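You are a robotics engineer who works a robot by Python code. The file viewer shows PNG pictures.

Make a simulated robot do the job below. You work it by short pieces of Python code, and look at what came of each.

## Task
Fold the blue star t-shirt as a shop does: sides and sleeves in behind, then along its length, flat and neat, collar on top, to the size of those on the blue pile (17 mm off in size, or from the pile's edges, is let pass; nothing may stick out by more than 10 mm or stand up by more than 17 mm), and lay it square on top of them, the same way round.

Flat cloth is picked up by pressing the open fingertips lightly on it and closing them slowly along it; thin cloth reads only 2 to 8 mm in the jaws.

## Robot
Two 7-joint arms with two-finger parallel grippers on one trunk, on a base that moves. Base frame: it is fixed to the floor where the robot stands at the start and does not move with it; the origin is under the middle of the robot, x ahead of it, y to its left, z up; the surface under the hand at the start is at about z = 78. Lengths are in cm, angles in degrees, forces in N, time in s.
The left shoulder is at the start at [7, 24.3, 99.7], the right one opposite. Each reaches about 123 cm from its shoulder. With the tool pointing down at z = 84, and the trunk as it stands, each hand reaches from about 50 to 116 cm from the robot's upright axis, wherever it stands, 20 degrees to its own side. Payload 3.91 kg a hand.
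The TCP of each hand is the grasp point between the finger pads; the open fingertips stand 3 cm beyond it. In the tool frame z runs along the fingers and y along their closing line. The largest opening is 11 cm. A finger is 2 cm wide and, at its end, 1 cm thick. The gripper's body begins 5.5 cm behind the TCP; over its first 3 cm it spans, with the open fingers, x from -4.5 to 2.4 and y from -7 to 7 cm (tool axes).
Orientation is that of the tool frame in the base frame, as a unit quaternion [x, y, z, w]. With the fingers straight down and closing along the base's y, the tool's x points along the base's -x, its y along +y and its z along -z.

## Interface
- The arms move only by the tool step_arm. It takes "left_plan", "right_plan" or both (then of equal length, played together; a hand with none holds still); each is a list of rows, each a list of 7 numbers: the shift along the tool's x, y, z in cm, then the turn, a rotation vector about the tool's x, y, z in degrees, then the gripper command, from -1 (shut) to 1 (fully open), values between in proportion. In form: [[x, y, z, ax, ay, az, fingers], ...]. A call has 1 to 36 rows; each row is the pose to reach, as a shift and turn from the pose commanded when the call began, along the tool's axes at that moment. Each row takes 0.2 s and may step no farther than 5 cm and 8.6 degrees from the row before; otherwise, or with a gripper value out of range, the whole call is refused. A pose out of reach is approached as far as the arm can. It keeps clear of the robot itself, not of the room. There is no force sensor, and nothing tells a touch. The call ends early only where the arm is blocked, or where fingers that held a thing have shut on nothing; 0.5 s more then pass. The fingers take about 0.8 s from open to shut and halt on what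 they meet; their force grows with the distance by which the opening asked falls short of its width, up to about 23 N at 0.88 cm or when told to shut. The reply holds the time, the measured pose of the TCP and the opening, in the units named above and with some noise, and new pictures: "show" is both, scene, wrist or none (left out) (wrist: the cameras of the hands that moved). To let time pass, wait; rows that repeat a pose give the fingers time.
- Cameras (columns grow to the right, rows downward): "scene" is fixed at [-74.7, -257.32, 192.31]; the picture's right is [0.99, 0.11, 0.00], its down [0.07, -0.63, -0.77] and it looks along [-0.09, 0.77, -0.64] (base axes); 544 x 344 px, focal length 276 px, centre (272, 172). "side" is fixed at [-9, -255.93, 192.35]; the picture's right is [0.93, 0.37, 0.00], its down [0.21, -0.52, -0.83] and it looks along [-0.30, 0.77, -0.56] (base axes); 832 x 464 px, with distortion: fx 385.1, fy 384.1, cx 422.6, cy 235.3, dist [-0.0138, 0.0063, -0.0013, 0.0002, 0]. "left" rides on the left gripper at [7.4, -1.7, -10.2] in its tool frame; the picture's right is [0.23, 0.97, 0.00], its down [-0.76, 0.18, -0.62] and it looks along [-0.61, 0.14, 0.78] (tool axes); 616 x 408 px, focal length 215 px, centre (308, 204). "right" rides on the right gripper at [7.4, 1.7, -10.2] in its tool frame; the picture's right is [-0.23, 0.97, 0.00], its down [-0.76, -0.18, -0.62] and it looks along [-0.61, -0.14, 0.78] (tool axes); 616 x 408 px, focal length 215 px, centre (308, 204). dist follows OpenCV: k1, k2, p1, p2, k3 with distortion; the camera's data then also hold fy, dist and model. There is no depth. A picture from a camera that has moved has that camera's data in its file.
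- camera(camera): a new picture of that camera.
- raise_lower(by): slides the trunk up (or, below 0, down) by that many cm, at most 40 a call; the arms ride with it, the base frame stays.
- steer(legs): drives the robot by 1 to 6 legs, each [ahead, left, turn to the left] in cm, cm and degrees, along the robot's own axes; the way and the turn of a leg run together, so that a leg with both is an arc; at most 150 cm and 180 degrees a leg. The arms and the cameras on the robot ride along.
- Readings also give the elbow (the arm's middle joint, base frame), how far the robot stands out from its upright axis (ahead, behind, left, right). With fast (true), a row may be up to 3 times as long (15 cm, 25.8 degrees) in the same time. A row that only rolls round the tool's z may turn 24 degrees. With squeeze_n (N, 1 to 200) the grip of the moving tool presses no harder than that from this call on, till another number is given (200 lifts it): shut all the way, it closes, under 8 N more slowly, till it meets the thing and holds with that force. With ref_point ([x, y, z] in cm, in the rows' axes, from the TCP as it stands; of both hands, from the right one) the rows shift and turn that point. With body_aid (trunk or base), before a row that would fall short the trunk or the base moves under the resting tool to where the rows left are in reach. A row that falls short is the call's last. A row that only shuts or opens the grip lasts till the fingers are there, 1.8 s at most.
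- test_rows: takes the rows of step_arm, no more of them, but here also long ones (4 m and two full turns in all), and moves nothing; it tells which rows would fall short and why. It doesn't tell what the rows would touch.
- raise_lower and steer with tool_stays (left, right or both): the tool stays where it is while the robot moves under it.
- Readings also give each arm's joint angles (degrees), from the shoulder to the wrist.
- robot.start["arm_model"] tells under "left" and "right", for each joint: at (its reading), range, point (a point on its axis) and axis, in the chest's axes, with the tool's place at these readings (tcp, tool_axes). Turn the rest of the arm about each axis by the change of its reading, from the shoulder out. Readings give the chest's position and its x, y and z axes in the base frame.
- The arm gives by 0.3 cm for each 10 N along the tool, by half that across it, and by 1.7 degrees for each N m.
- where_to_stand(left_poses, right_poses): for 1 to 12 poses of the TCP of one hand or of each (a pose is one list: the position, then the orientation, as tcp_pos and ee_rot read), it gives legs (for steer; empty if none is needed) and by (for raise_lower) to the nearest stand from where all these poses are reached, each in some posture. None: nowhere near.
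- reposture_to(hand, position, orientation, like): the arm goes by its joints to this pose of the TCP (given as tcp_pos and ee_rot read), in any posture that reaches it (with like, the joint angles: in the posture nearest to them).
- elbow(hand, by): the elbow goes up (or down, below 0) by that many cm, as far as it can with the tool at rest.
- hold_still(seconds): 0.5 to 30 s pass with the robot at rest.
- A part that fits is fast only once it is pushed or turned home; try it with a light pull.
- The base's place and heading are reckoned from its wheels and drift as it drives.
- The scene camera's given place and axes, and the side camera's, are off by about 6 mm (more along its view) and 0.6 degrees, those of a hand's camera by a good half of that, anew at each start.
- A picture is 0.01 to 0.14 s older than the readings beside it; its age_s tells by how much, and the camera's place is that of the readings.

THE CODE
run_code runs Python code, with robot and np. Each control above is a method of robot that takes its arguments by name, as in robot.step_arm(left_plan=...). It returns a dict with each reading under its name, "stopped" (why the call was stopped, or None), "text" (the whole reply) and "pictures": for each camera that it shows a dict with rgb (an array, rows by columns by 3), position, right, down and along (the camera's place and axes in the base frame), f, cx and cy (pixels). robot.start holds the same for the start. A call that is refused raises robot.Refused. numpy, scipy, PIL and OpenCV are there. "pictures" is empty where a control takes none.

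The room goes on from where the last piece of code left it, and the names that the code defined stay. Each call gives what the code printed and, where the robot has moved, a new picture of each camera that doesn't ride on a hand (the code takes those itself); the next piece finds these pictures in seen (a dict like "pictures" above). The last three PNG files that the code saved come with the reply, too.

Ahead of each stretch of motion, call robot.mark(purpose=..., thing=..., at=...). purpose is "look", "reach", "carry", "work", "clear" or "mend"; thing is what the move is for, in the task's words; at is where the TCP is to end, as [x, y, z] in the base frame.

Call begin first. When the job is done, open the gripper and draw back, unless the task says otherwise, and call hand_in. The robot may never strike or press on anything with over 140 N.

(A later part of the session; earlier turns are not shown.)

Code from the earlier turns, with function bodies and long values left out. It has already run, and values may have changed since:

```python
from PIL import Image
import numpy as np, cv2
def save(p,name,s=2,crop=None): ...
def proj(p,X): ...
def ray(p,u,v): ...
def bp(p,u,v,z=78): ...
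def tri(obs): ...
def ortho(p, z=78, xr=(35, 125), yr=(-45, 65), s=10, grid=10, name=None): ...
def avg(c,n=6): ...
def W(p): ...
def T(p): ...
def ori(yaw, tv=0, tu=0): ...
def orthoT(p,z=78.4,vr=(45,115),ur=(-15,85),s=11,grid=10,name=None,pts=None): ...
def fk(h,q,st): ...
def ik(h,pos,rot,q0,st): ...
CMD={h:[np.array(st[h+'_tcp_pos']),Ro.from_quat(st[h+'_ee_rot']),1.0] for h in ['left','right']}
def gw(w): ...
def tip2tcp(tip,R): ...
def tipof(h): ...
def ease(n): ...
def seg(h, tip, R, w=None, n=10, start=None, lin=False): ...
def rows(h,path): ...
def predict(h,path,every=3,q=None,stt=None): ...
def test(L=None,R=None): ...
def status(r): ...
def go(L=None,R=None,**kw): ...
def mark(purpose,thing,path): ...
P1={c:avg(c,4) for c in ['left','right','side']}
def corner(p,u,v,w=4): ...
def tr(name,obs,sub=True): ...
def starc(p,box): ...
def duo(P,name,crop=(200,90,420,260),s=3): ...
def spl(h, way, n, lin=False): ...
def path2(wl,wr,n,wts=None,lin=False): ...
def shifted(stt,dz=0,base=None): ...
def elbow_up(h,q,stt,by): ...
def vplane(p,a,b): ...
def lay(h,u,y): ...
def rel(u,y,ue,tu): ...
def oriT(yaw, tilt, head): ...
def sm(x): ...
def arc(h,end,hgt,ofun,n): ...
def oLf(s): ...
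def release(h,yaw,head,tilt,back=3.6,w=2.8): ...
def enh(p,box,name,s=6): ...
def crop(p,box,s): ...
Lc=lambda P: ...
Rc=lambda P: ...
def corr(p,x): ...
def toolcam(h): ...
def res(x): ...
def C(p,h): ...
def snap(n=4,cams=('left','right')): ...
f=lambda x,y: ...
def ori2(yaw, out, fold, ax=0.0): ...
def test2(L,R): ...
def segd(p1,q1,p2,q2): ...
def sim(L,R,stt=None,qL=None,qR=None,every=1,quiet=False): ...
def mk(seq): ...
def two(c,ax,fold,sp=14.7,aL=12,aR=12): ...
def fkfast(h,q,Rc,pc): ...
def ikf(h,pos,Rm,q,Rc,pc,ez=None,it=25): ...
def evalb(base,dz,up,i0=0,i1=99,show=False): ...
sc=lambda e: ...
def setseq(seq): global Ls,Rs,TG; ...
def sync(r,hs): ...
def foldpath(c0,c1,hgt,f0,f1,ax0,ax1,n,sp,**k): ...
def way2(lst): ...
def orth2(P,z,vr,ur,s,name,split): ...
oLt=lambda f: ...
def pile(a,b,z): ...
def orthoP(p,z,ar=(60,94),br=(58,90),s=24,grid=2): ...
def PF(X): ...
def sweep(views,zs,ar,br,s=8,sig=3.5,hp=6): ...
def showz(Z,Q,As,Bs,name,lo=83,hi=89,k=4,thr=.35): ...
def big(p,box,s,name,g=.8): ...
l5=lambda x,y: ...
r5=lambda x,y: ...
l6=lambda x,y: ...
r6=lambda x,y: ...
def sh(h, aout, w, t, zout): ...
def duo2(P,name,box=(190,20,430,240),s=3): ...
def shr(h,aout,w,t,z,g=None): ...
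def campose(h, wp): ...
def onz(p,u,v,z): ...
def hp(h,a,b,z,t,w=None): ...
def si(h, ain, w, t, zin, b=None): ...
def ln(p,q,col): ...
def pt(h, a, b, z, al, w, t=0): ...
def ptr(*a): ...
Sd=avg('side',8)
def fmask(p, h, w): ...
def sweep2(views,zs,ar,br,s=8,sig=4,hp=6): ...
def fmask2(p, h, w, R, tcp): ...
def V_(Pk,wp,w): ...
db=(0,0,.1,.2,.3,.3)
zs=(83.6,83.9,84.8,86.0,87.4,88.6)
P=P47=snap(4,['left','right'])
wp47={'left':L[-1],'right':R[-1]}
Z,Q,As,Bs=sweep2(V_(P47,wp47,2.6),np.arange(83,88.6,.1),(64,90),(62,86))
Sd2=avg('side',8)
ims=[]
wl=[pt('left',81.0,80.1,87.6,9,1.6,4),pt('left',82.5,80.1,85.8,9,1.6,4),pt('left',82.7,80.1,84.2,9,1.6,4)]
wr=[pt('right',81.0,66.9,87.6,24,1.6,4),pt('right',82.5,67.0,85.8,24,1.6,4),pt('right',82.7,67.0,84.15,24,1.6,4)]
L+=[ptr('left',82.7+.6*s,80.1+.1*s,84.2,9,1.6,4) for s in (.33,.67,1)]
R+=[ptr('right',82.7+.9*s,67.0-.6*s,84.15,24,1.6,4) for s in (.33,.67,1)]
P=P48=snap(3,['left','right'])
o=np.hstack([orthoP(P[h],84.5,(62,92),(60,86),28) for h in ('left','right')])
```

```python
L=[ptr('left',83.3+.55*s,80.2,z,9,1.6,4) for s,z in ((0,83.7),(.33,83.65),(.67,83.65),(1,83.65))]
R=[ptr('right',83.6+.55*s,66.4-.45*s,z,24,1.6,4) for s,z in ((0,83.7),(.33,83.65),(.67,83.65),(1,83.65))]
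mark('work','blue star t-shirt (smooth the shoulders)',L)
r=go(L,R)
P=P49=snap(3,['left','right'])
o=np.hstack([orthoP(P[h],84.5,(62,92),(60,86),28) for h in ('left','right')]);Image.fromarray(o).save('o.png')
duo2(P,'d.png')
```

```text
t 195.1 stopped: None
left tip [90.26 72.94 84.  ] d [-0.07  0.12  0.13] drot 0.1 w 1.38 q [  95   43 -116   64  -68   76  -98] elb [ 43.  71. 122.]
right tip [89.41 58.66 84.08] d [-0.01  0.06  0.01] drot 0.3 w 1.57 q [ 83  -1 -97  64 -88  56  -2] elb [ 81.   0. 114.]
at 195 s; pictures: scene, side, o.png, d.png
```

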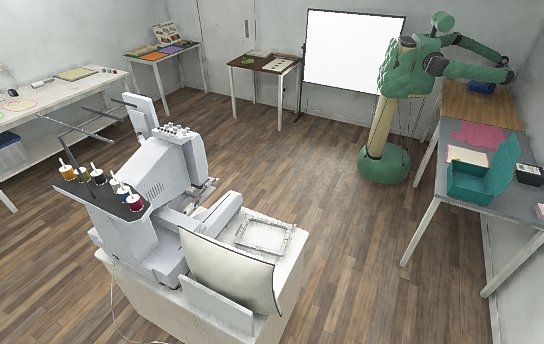

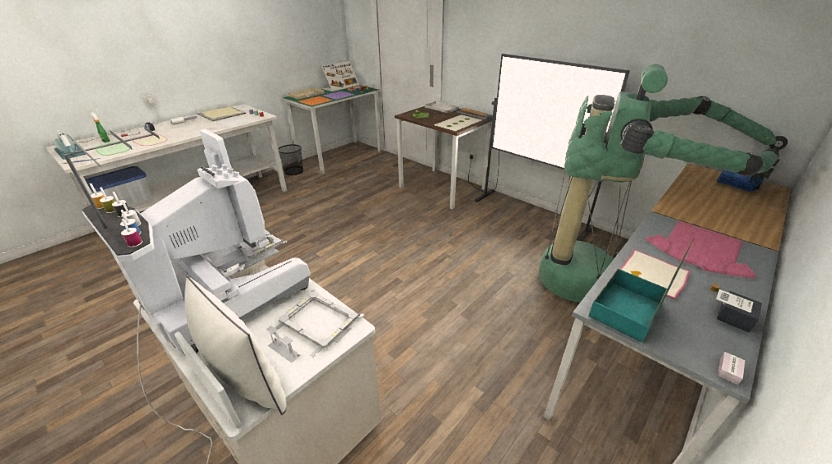

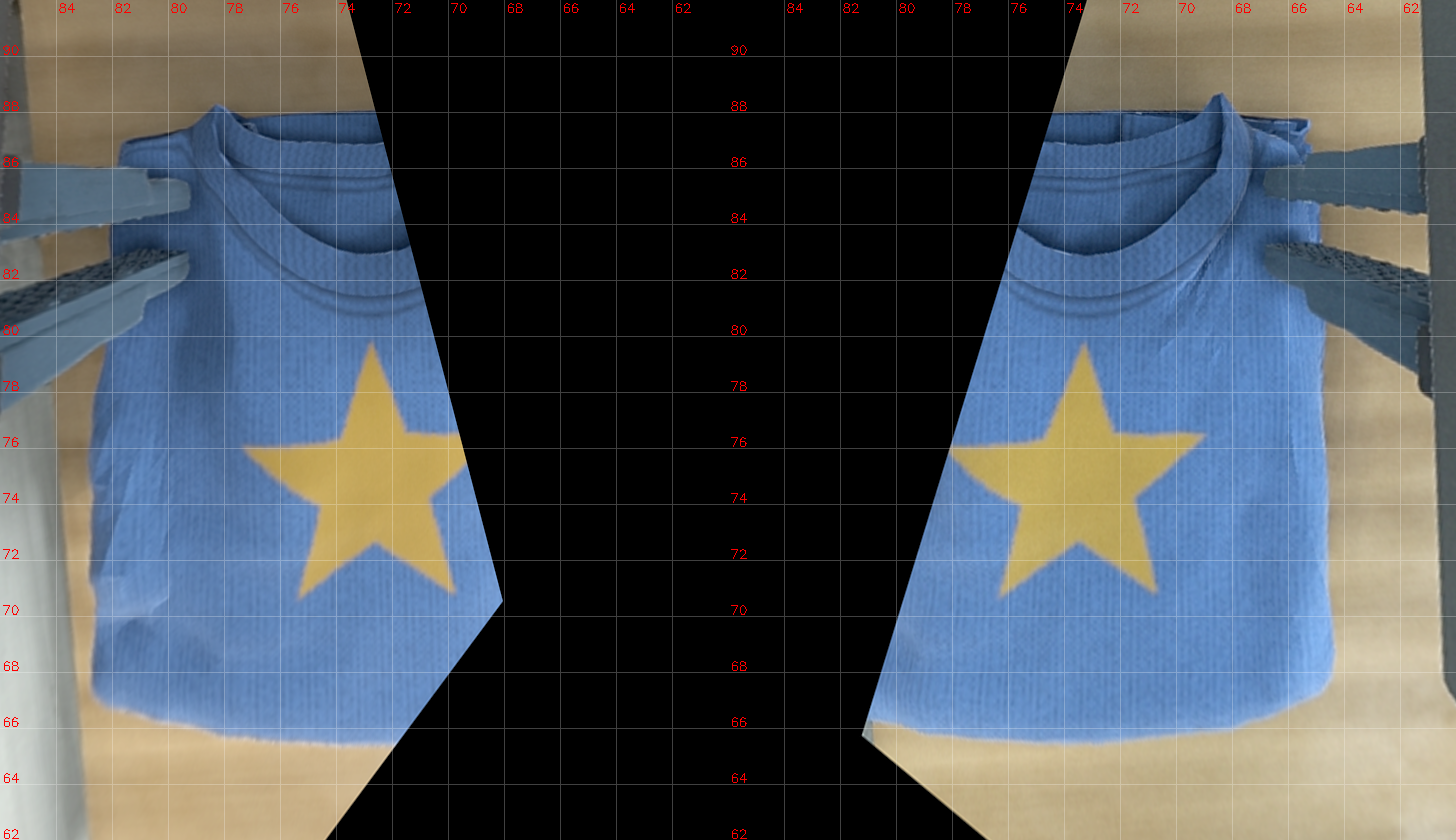

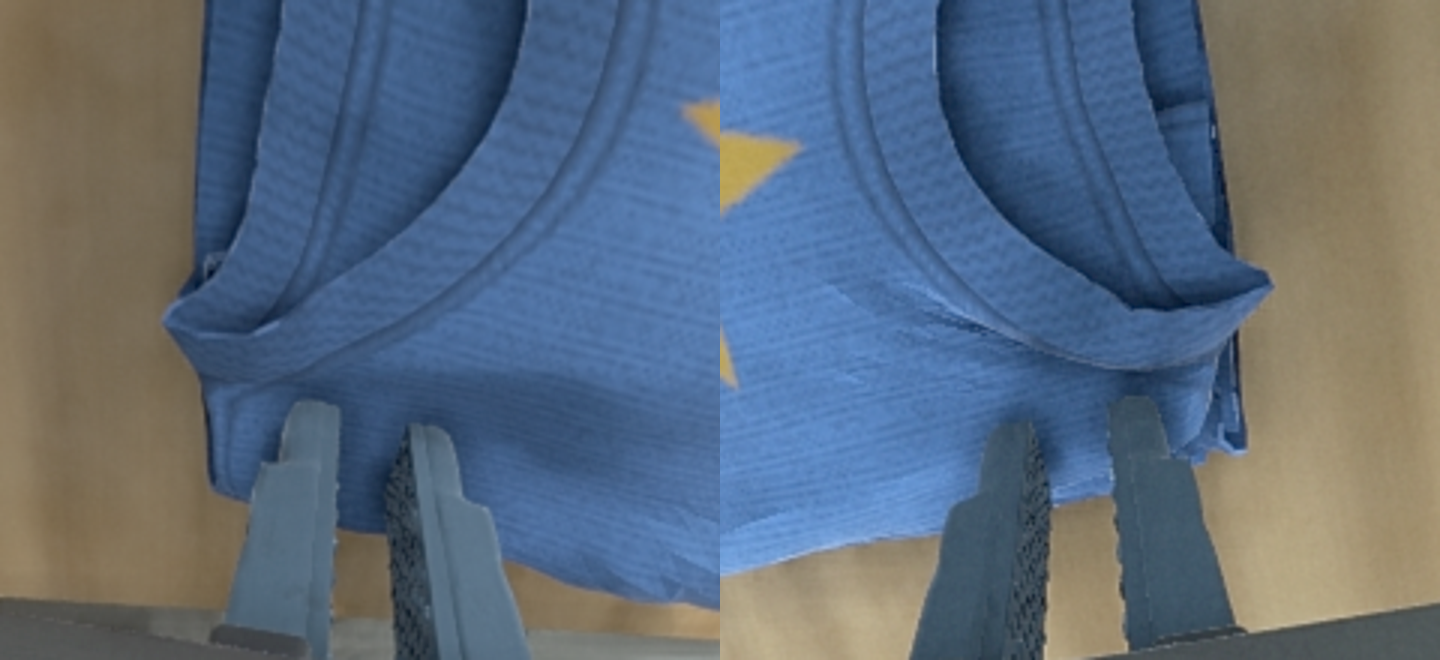

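```python
wl=[pt('left',83.7,80.2,86.8,9,1.6,4),pt('left',78,78,88.8,8,4,3),pt('left',72.6,75.8,88.2,7,5.5,1)]
wr=[pt('right',84.1,65.9,86.9,24,1.6,4),pt('right',81,61.5,92,20,5,3),pt('right',77,58.5,96,16,8,2)]
L,R=path2(wl,wr,9)
print(test2(L,R));sim(L,R,every=3)
mark('work','blue star t-shirt (pat the middle flat)',L)
r=go(L,R)
P=P50=snap(4,['left','right']);wp50={'left':L[-1],'right':R[-1]}
for h in ('left','right'): print(h,PF(T(P[h]['position'])).round(1))
o=np.hstack([orthoP(P[h],85.5,(62,92),(60,86),28) for h in ('left','right')]);Image.fromarray(o).save('o.png')
V=[fmask2(P[h],h,w,CMD[h][1],CMD[h][0]) for h,w in (('left',5.5),('right',8))]
Z,Q,As,Bs=sweep2(V,np.arange(83,88.6,.1),(64,90),(62,86))
showz(Z,Q,As,Bs,'z.png',lo=83,hi=88,k=5,thr=.2)
```

```text
every row is in reach
2 [90. 73. 88.] [  97   44 -116   65  -68   78  -98] [ 43.  72. 123.] 0.0 | [ 86   0 -96  65 -87  59  -1] [ 81.   0. 116.] 0.0 d 24.9
5 [83. 71. 89.] [ 101   51 -117   80  -72   75  -91] [ 36.  75. 125.] 0.0 | [ 90   4 -97  76 -87  63   7] [ 83.  -3. 120.] 0.0 d 25.4
8 [79. 69. 88.] [ 102   57 -118   88  -75   73  -87] [ 32.  77. 125.] 0.0 | [ 94   5 -97  82 -87  67  11] [ 83.  -4. 123.] 0.0 d 25.0
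t 197.7 stopped: None
left tip [78.65 69.46 88.47] d [-0.09  0.07  0.12] drot 0.2 w 5.45 q [ 103   58 -118   90  -76   73  -87] elb [ 31.  76. 126.]
right tip [81.69 51.88 96.38] d [ 0.02  0.1  -0.  ] drot 0.2 w 8.0 q [ 94   5 -98  83 -87  67  12] elb [ 83.  -5. 124.]
left [ 74.6  70.3 102.1]
right [ 79.1  61.8 110.8]
at 198 s; pictures: scene, side, o.png, z.png
```

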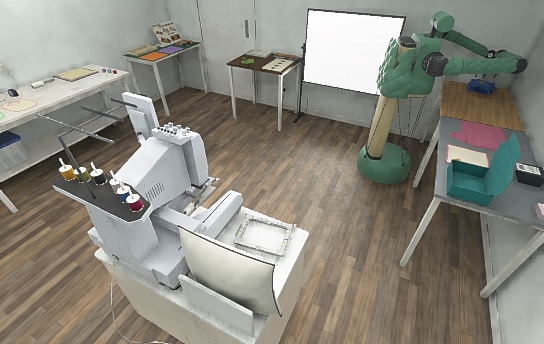

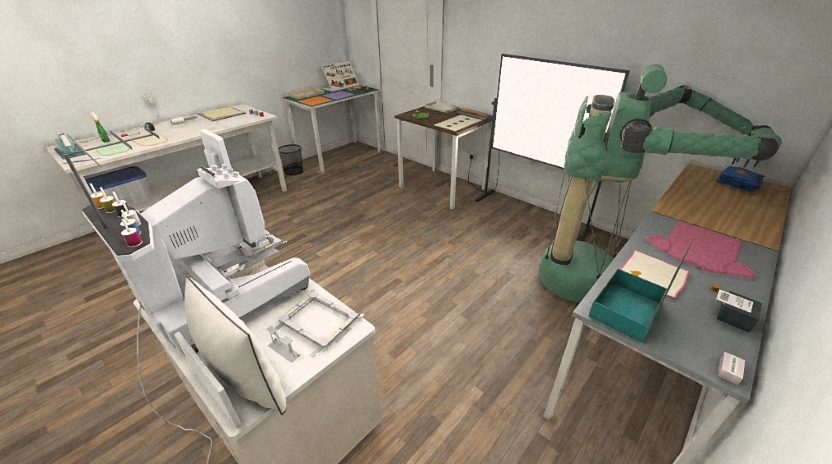

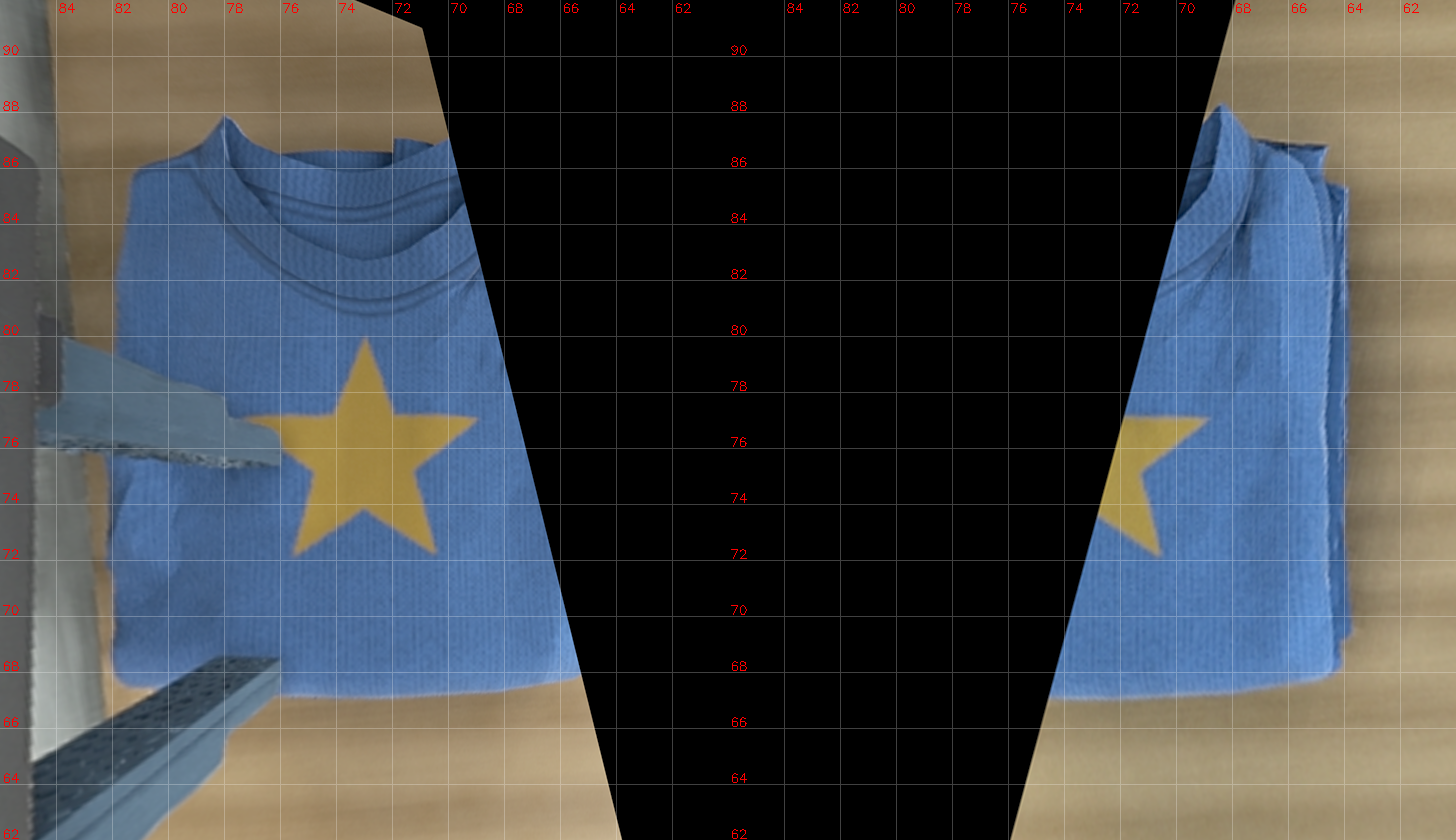

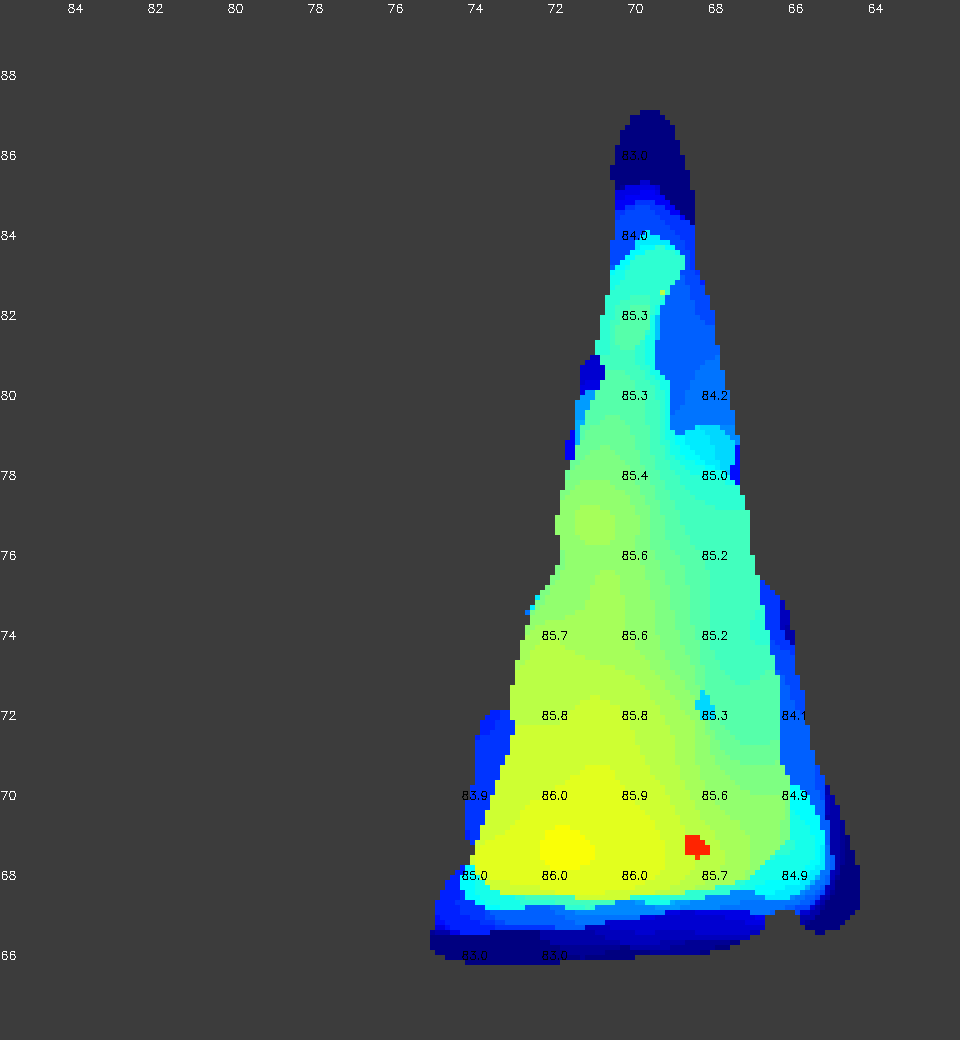

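```python
zs=(86.9,85.7,84.7,84.0,83.6,83.6,84.2,85.4,87.0,88.8)
L=[ptr('left',72.3,75.1+(.4 if z>86.5 and i==0 else 0),z,7,5.5,0) for i,z in enumerate(zs)]
mark('work','blue star t-shirt (pat the middle flat)',L)
r=go(L,None)
P=P51=snap(4,['left','right'])
V51=[fmask2(P[h],h,w,CMD[h][1],CMD[h][0]) for h,w in (('left',5.5),('right',8))]
o=np.hstack([orthoP(P[h],85.5,(62,92),(60,86),28) for h in ('left','right')]);Image.fromarray(o).save('o.png')
Z,Q,As,Bs=sweep2(V51,np.arange(83,88.6,.1),(64,90),(62,86))
showz(Z,Q,As,Bs,'z.png',lo=83,hi=88,k=5,thr=.2)
```

```text
t 200.1 stopped: None
left tip [78.27 68.77 89.05] d [-0.12  0.05  0.16] drot 0.2 w 5.45 q [ 104   58 -119   91  -76   72  -86] elb [ 30.  76. 126.]
right tip [81.62 51.84 96.41] d [-0.05  0.06  0.03] drot 0.2 w 8.0 q [ 94   5 -98  83 -87  67  12] elb [ 83.  -5. 124.]
at 200 s; pictures: scene, side, o.png, z.png
```

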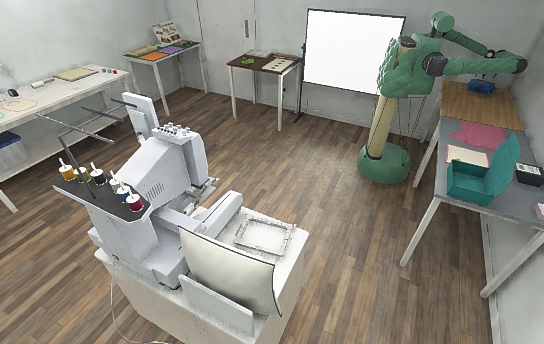

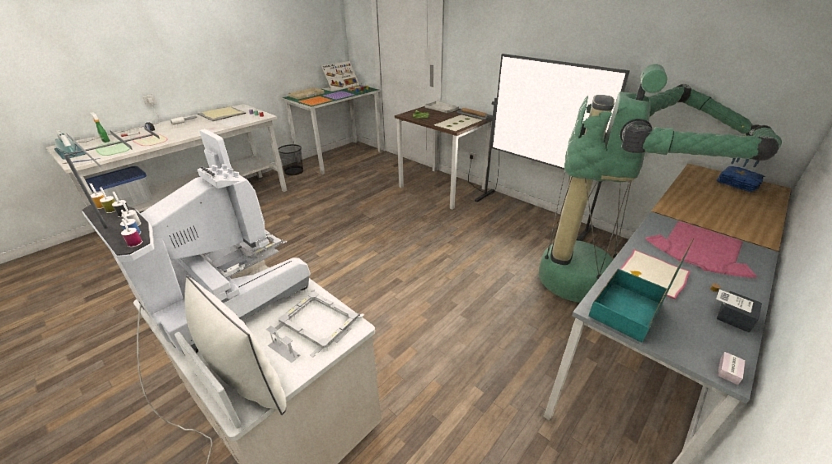

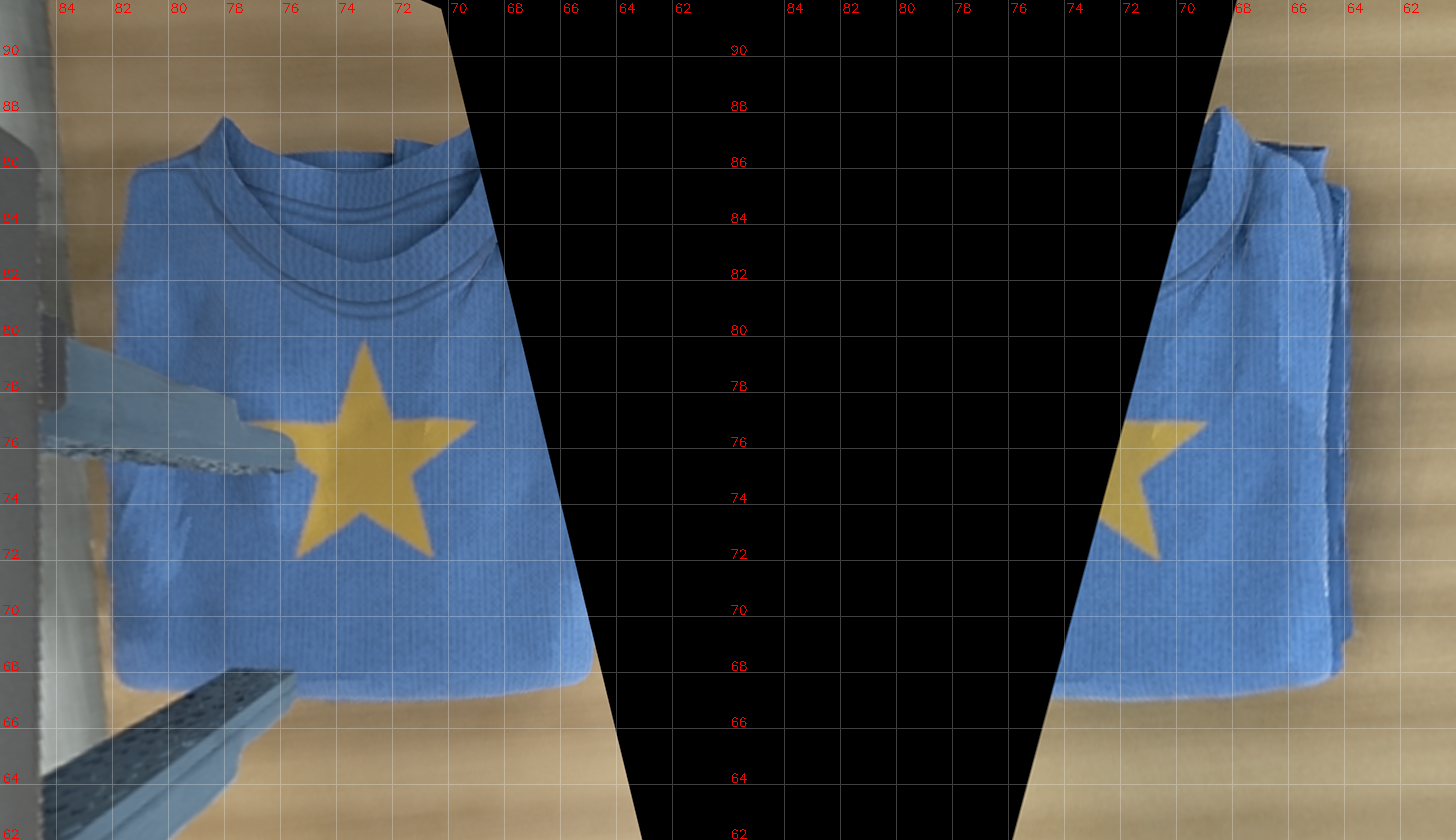

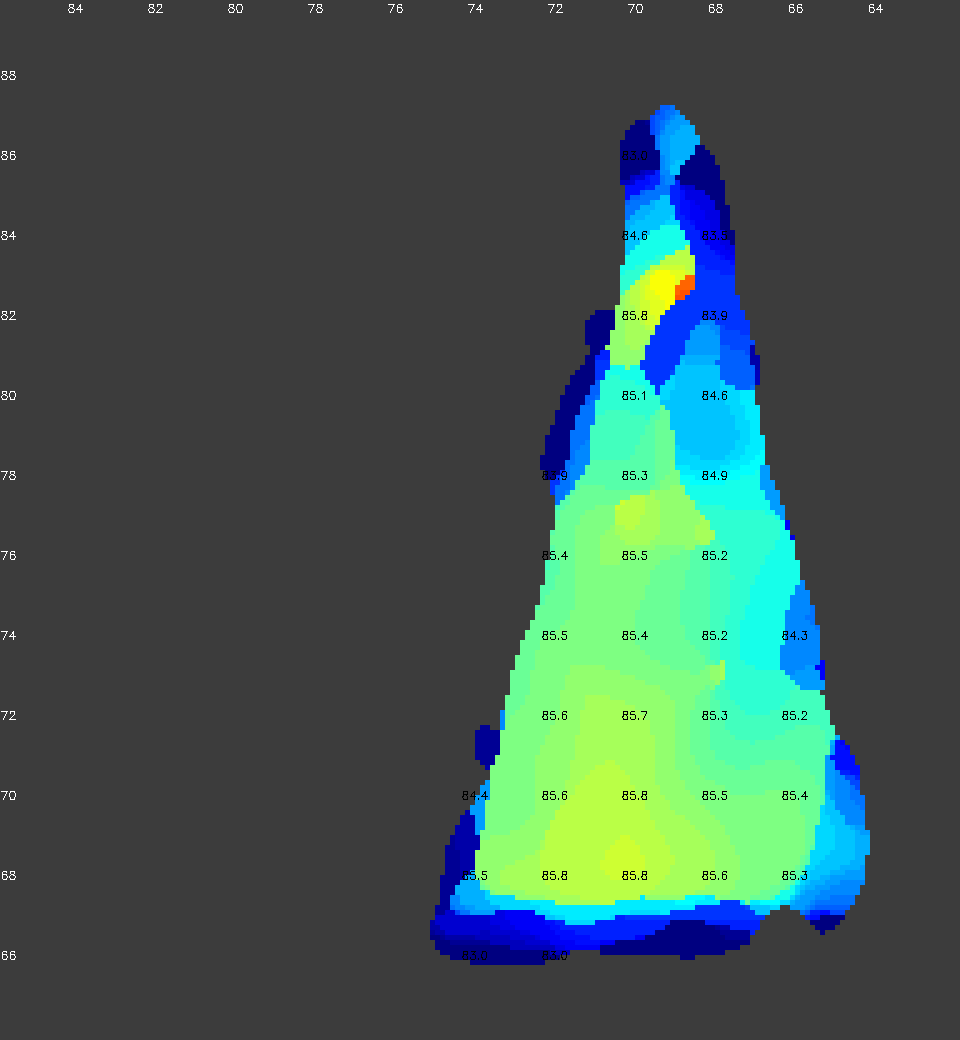

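```python
wl=[pt('left',76,74.5,96,6,9,2),pt('left',81,72,103,5,11,3)]
wr=[pt('right',76.5,56,99.5,14,10,2),pt('right',76,52,103,12,11,2)]
L,R=path2(wl,wr,8)
print(test2(L,R));sim(L,R,every=4)
mark('clear','blue star t-shirt',L)
r=go(L,R)
P=P52=snap(5,['left','right','side'])
for h in ('left','right'): print(h,PF(T(P[h]['position'])).round(1))
V52=[fmask2(P[h],h,11,CMD[h][1],CMD[h][0]) for h in ('left','right')]
Z,Q,As,Bs=sweep2(V51+V52[:1],np.arange(83,88.6,.1),(64,90),(62,86))
showz(Z,Q,As,Bs,'z.png',lo=83,hi=88,k=5,thr=.2)
o=np.hstack([orthoP(P['left'],85,(62,92),(60,86),28),orthoP(P1['left'],83,(62,92),(60,86),28)]);Image.fromarray(o).save('o.png')
save(P['side'],'s.png',14,(705,150,785,205))
```

```text
every row is in reach
3 [82. 68. 97.] [ 107   53 -118   86  -72   79  -86] [ 34.  75. 129.] 0.0 | [ 96   7 -97  85 -84  70  12] [ 83.  -6. 126.] 0.0 d 25.0
7 [ 87.  65. 103.] [ 110   47 -116   81  -70   84  -85] [ 39.  72. 132.] 0.0 | [ 99  10 -96  90 -82  73  13] [ 84.  -9. 128.] 0.0 d 26.3
t 202.2 stopped: None
left tip [ 86.78  64.99 103.6 ] d [-0.01  0.09  0.21] drot 0.3 w 11.0 q [ 110   48 -115   83  -70   84  -84] elb [ 37.  72. 132.]
right tip [ 80.11  45.44 103.44] d [-0.01  0.06  0.06] drot 0.4 w 10.95 q [ 99  10 -96  91 -82  74  14] elb [ 84. -10. 129.]
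left [ 83.5  66.1 117. ]
right [ 78.   56.3 117.6]
at 202 s; pictures: scene, side, z.png, o.png, s.png
```

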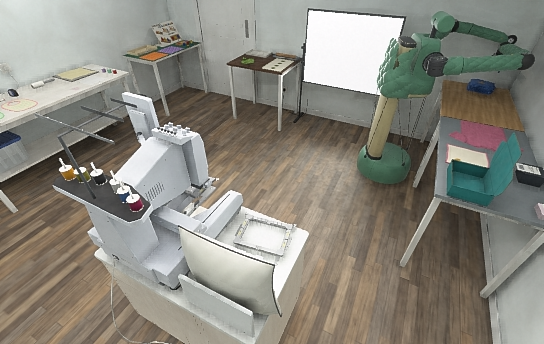

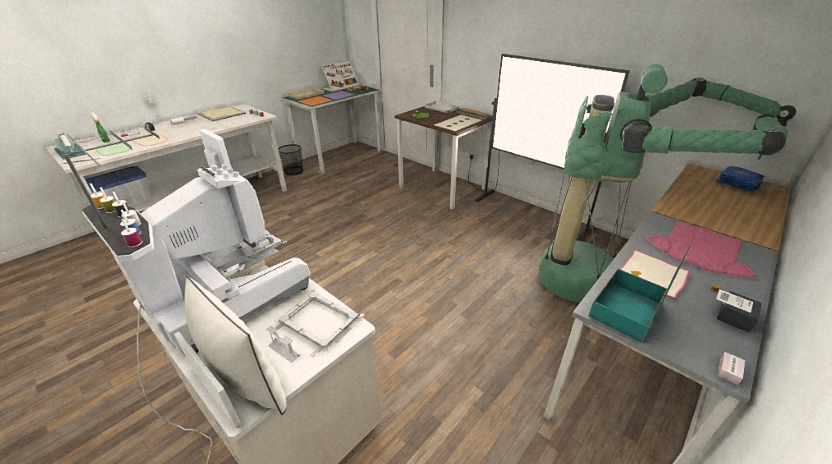

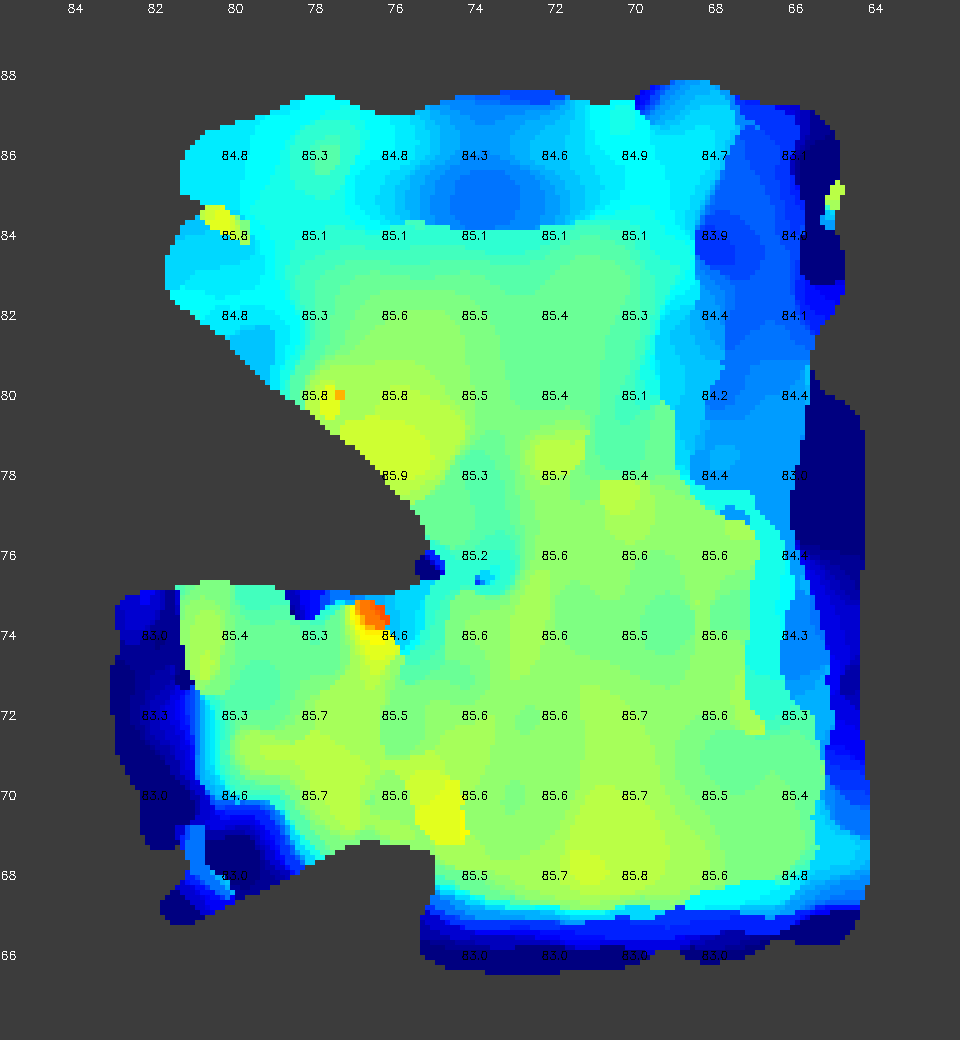

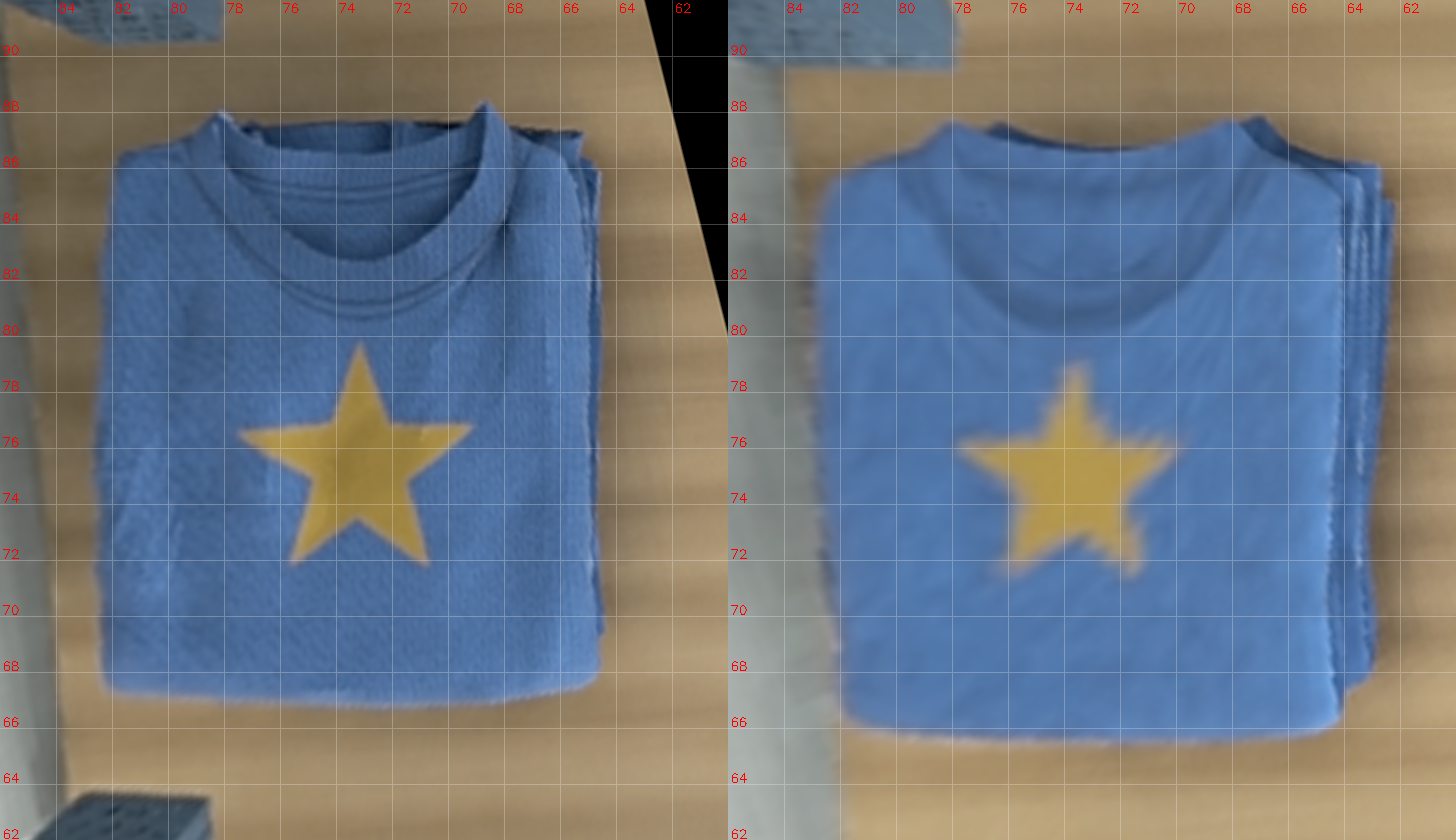

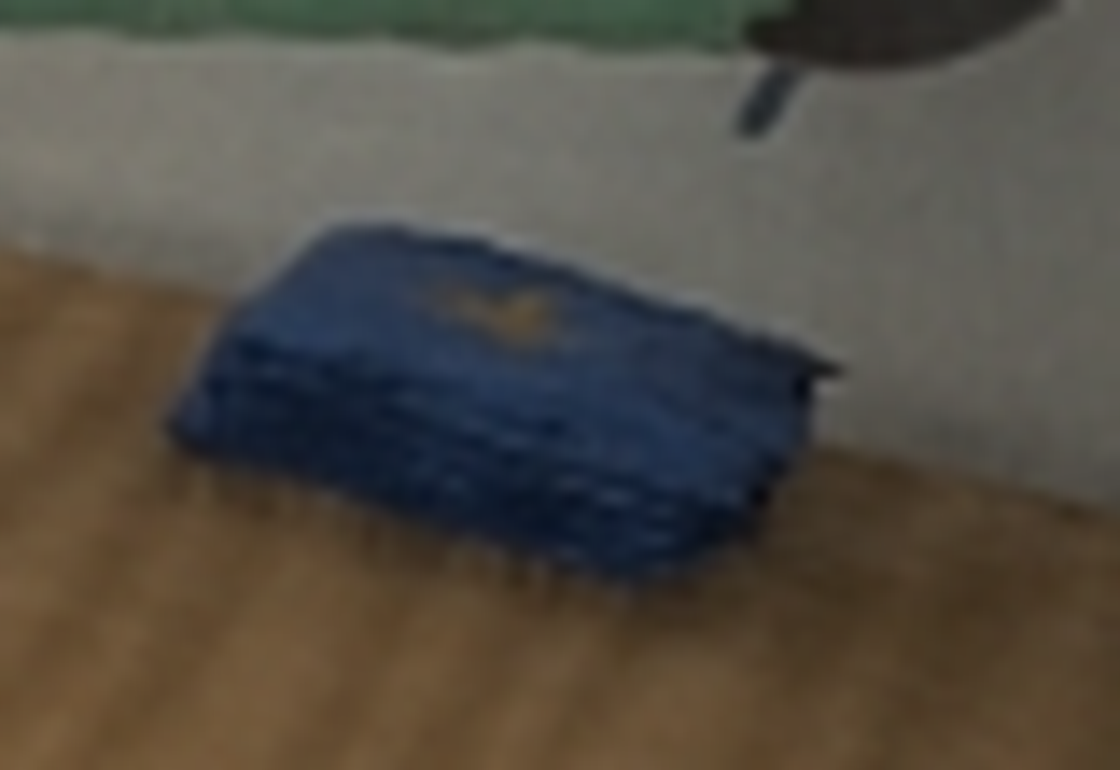

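```python
r=robot.hold_still(seconds=3)
P53=snap(5,['left','side'])
a=orthoP(P52['left'],85,(62,92),(60,86),20);b=orthoP(P53['left'],85,(62,92),(60,86),20)
fl=cv2.calcOpticalFlowFarneback(cv2.cvtColor(a,cv2.COLOR_RGB2GRAY),cv2.cvtColor(b,cv2.COLOR_RGB2GRAY),None,.5,3,31,3,5,1.2,0)
print('creep cm (99th pct)',np.percentile(np.linalg.norm(fl[80:510,70:430],axis=2),99)/20)
s0=robot.start['pictures']['side']['rgb'];s1=P53['side']['rgb']
Image.fromarray(np.vstack([s0[20:464,400:832],s1[20:464,400:832].astype(np.uint8)]).astype(np.uint8)).resize((648,1332)).save('c.png')
Image.fromarray(b).save('o.png')
```

```text
creep cm (99th pct) 0.04705627
at 205 s; pictures: scene, side, c.png, o.png
```

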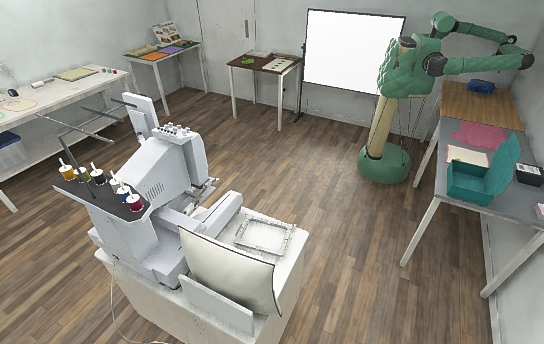

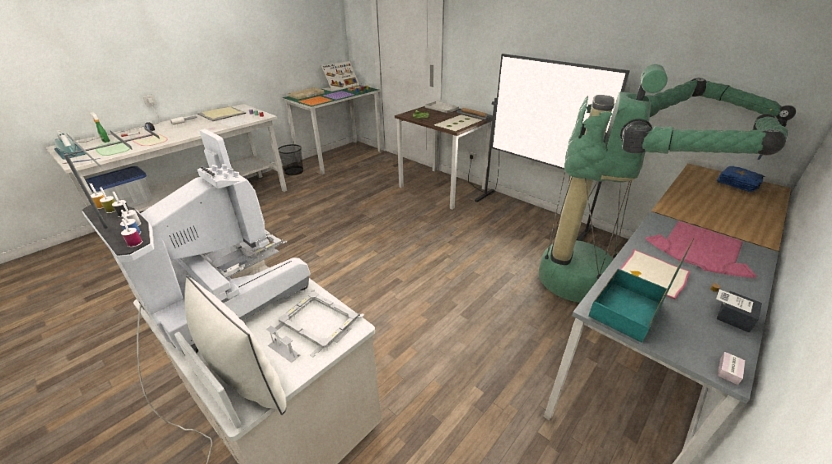

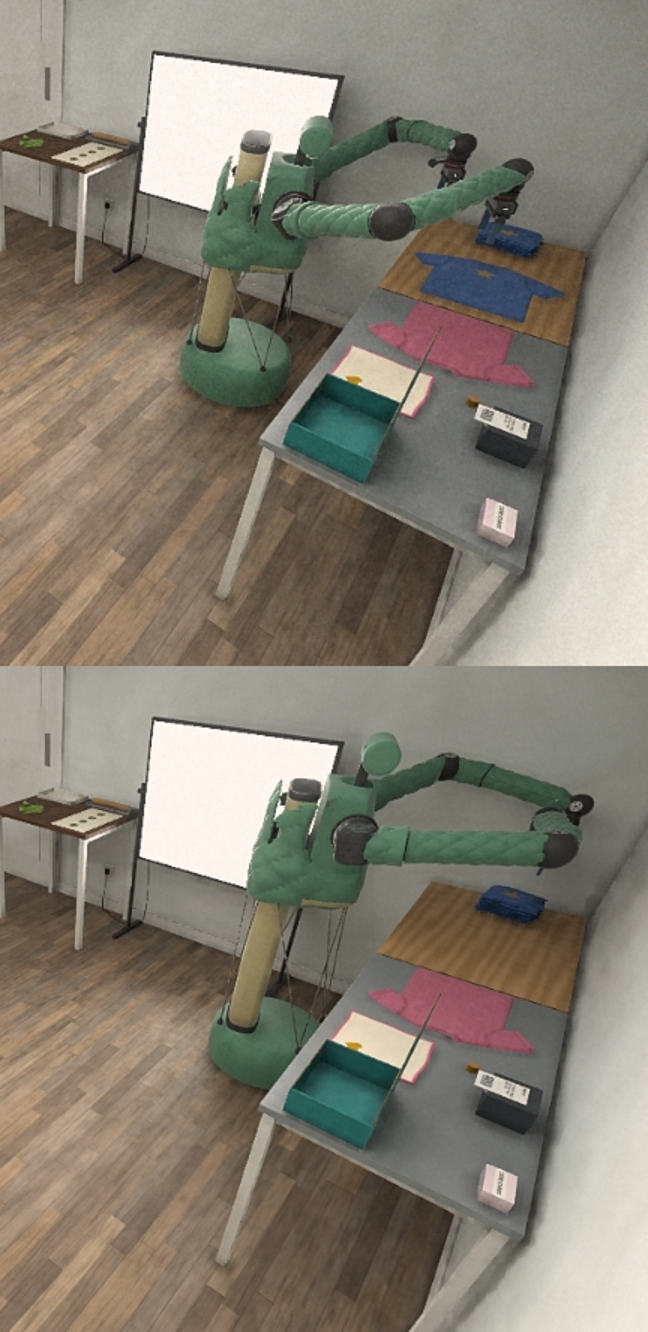

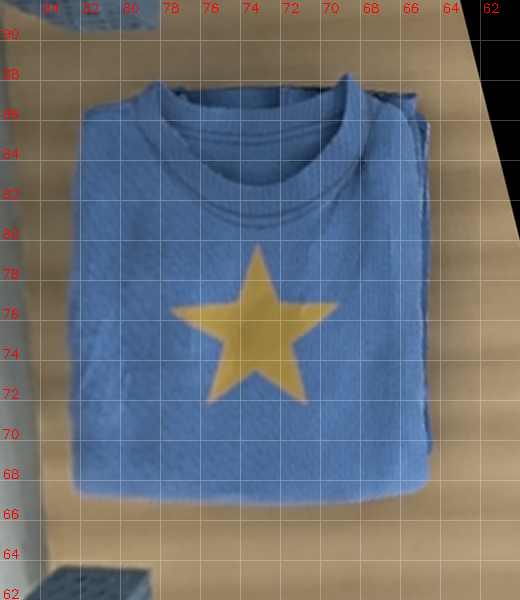

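Request:
hand_in()

```text
Handed in.
```

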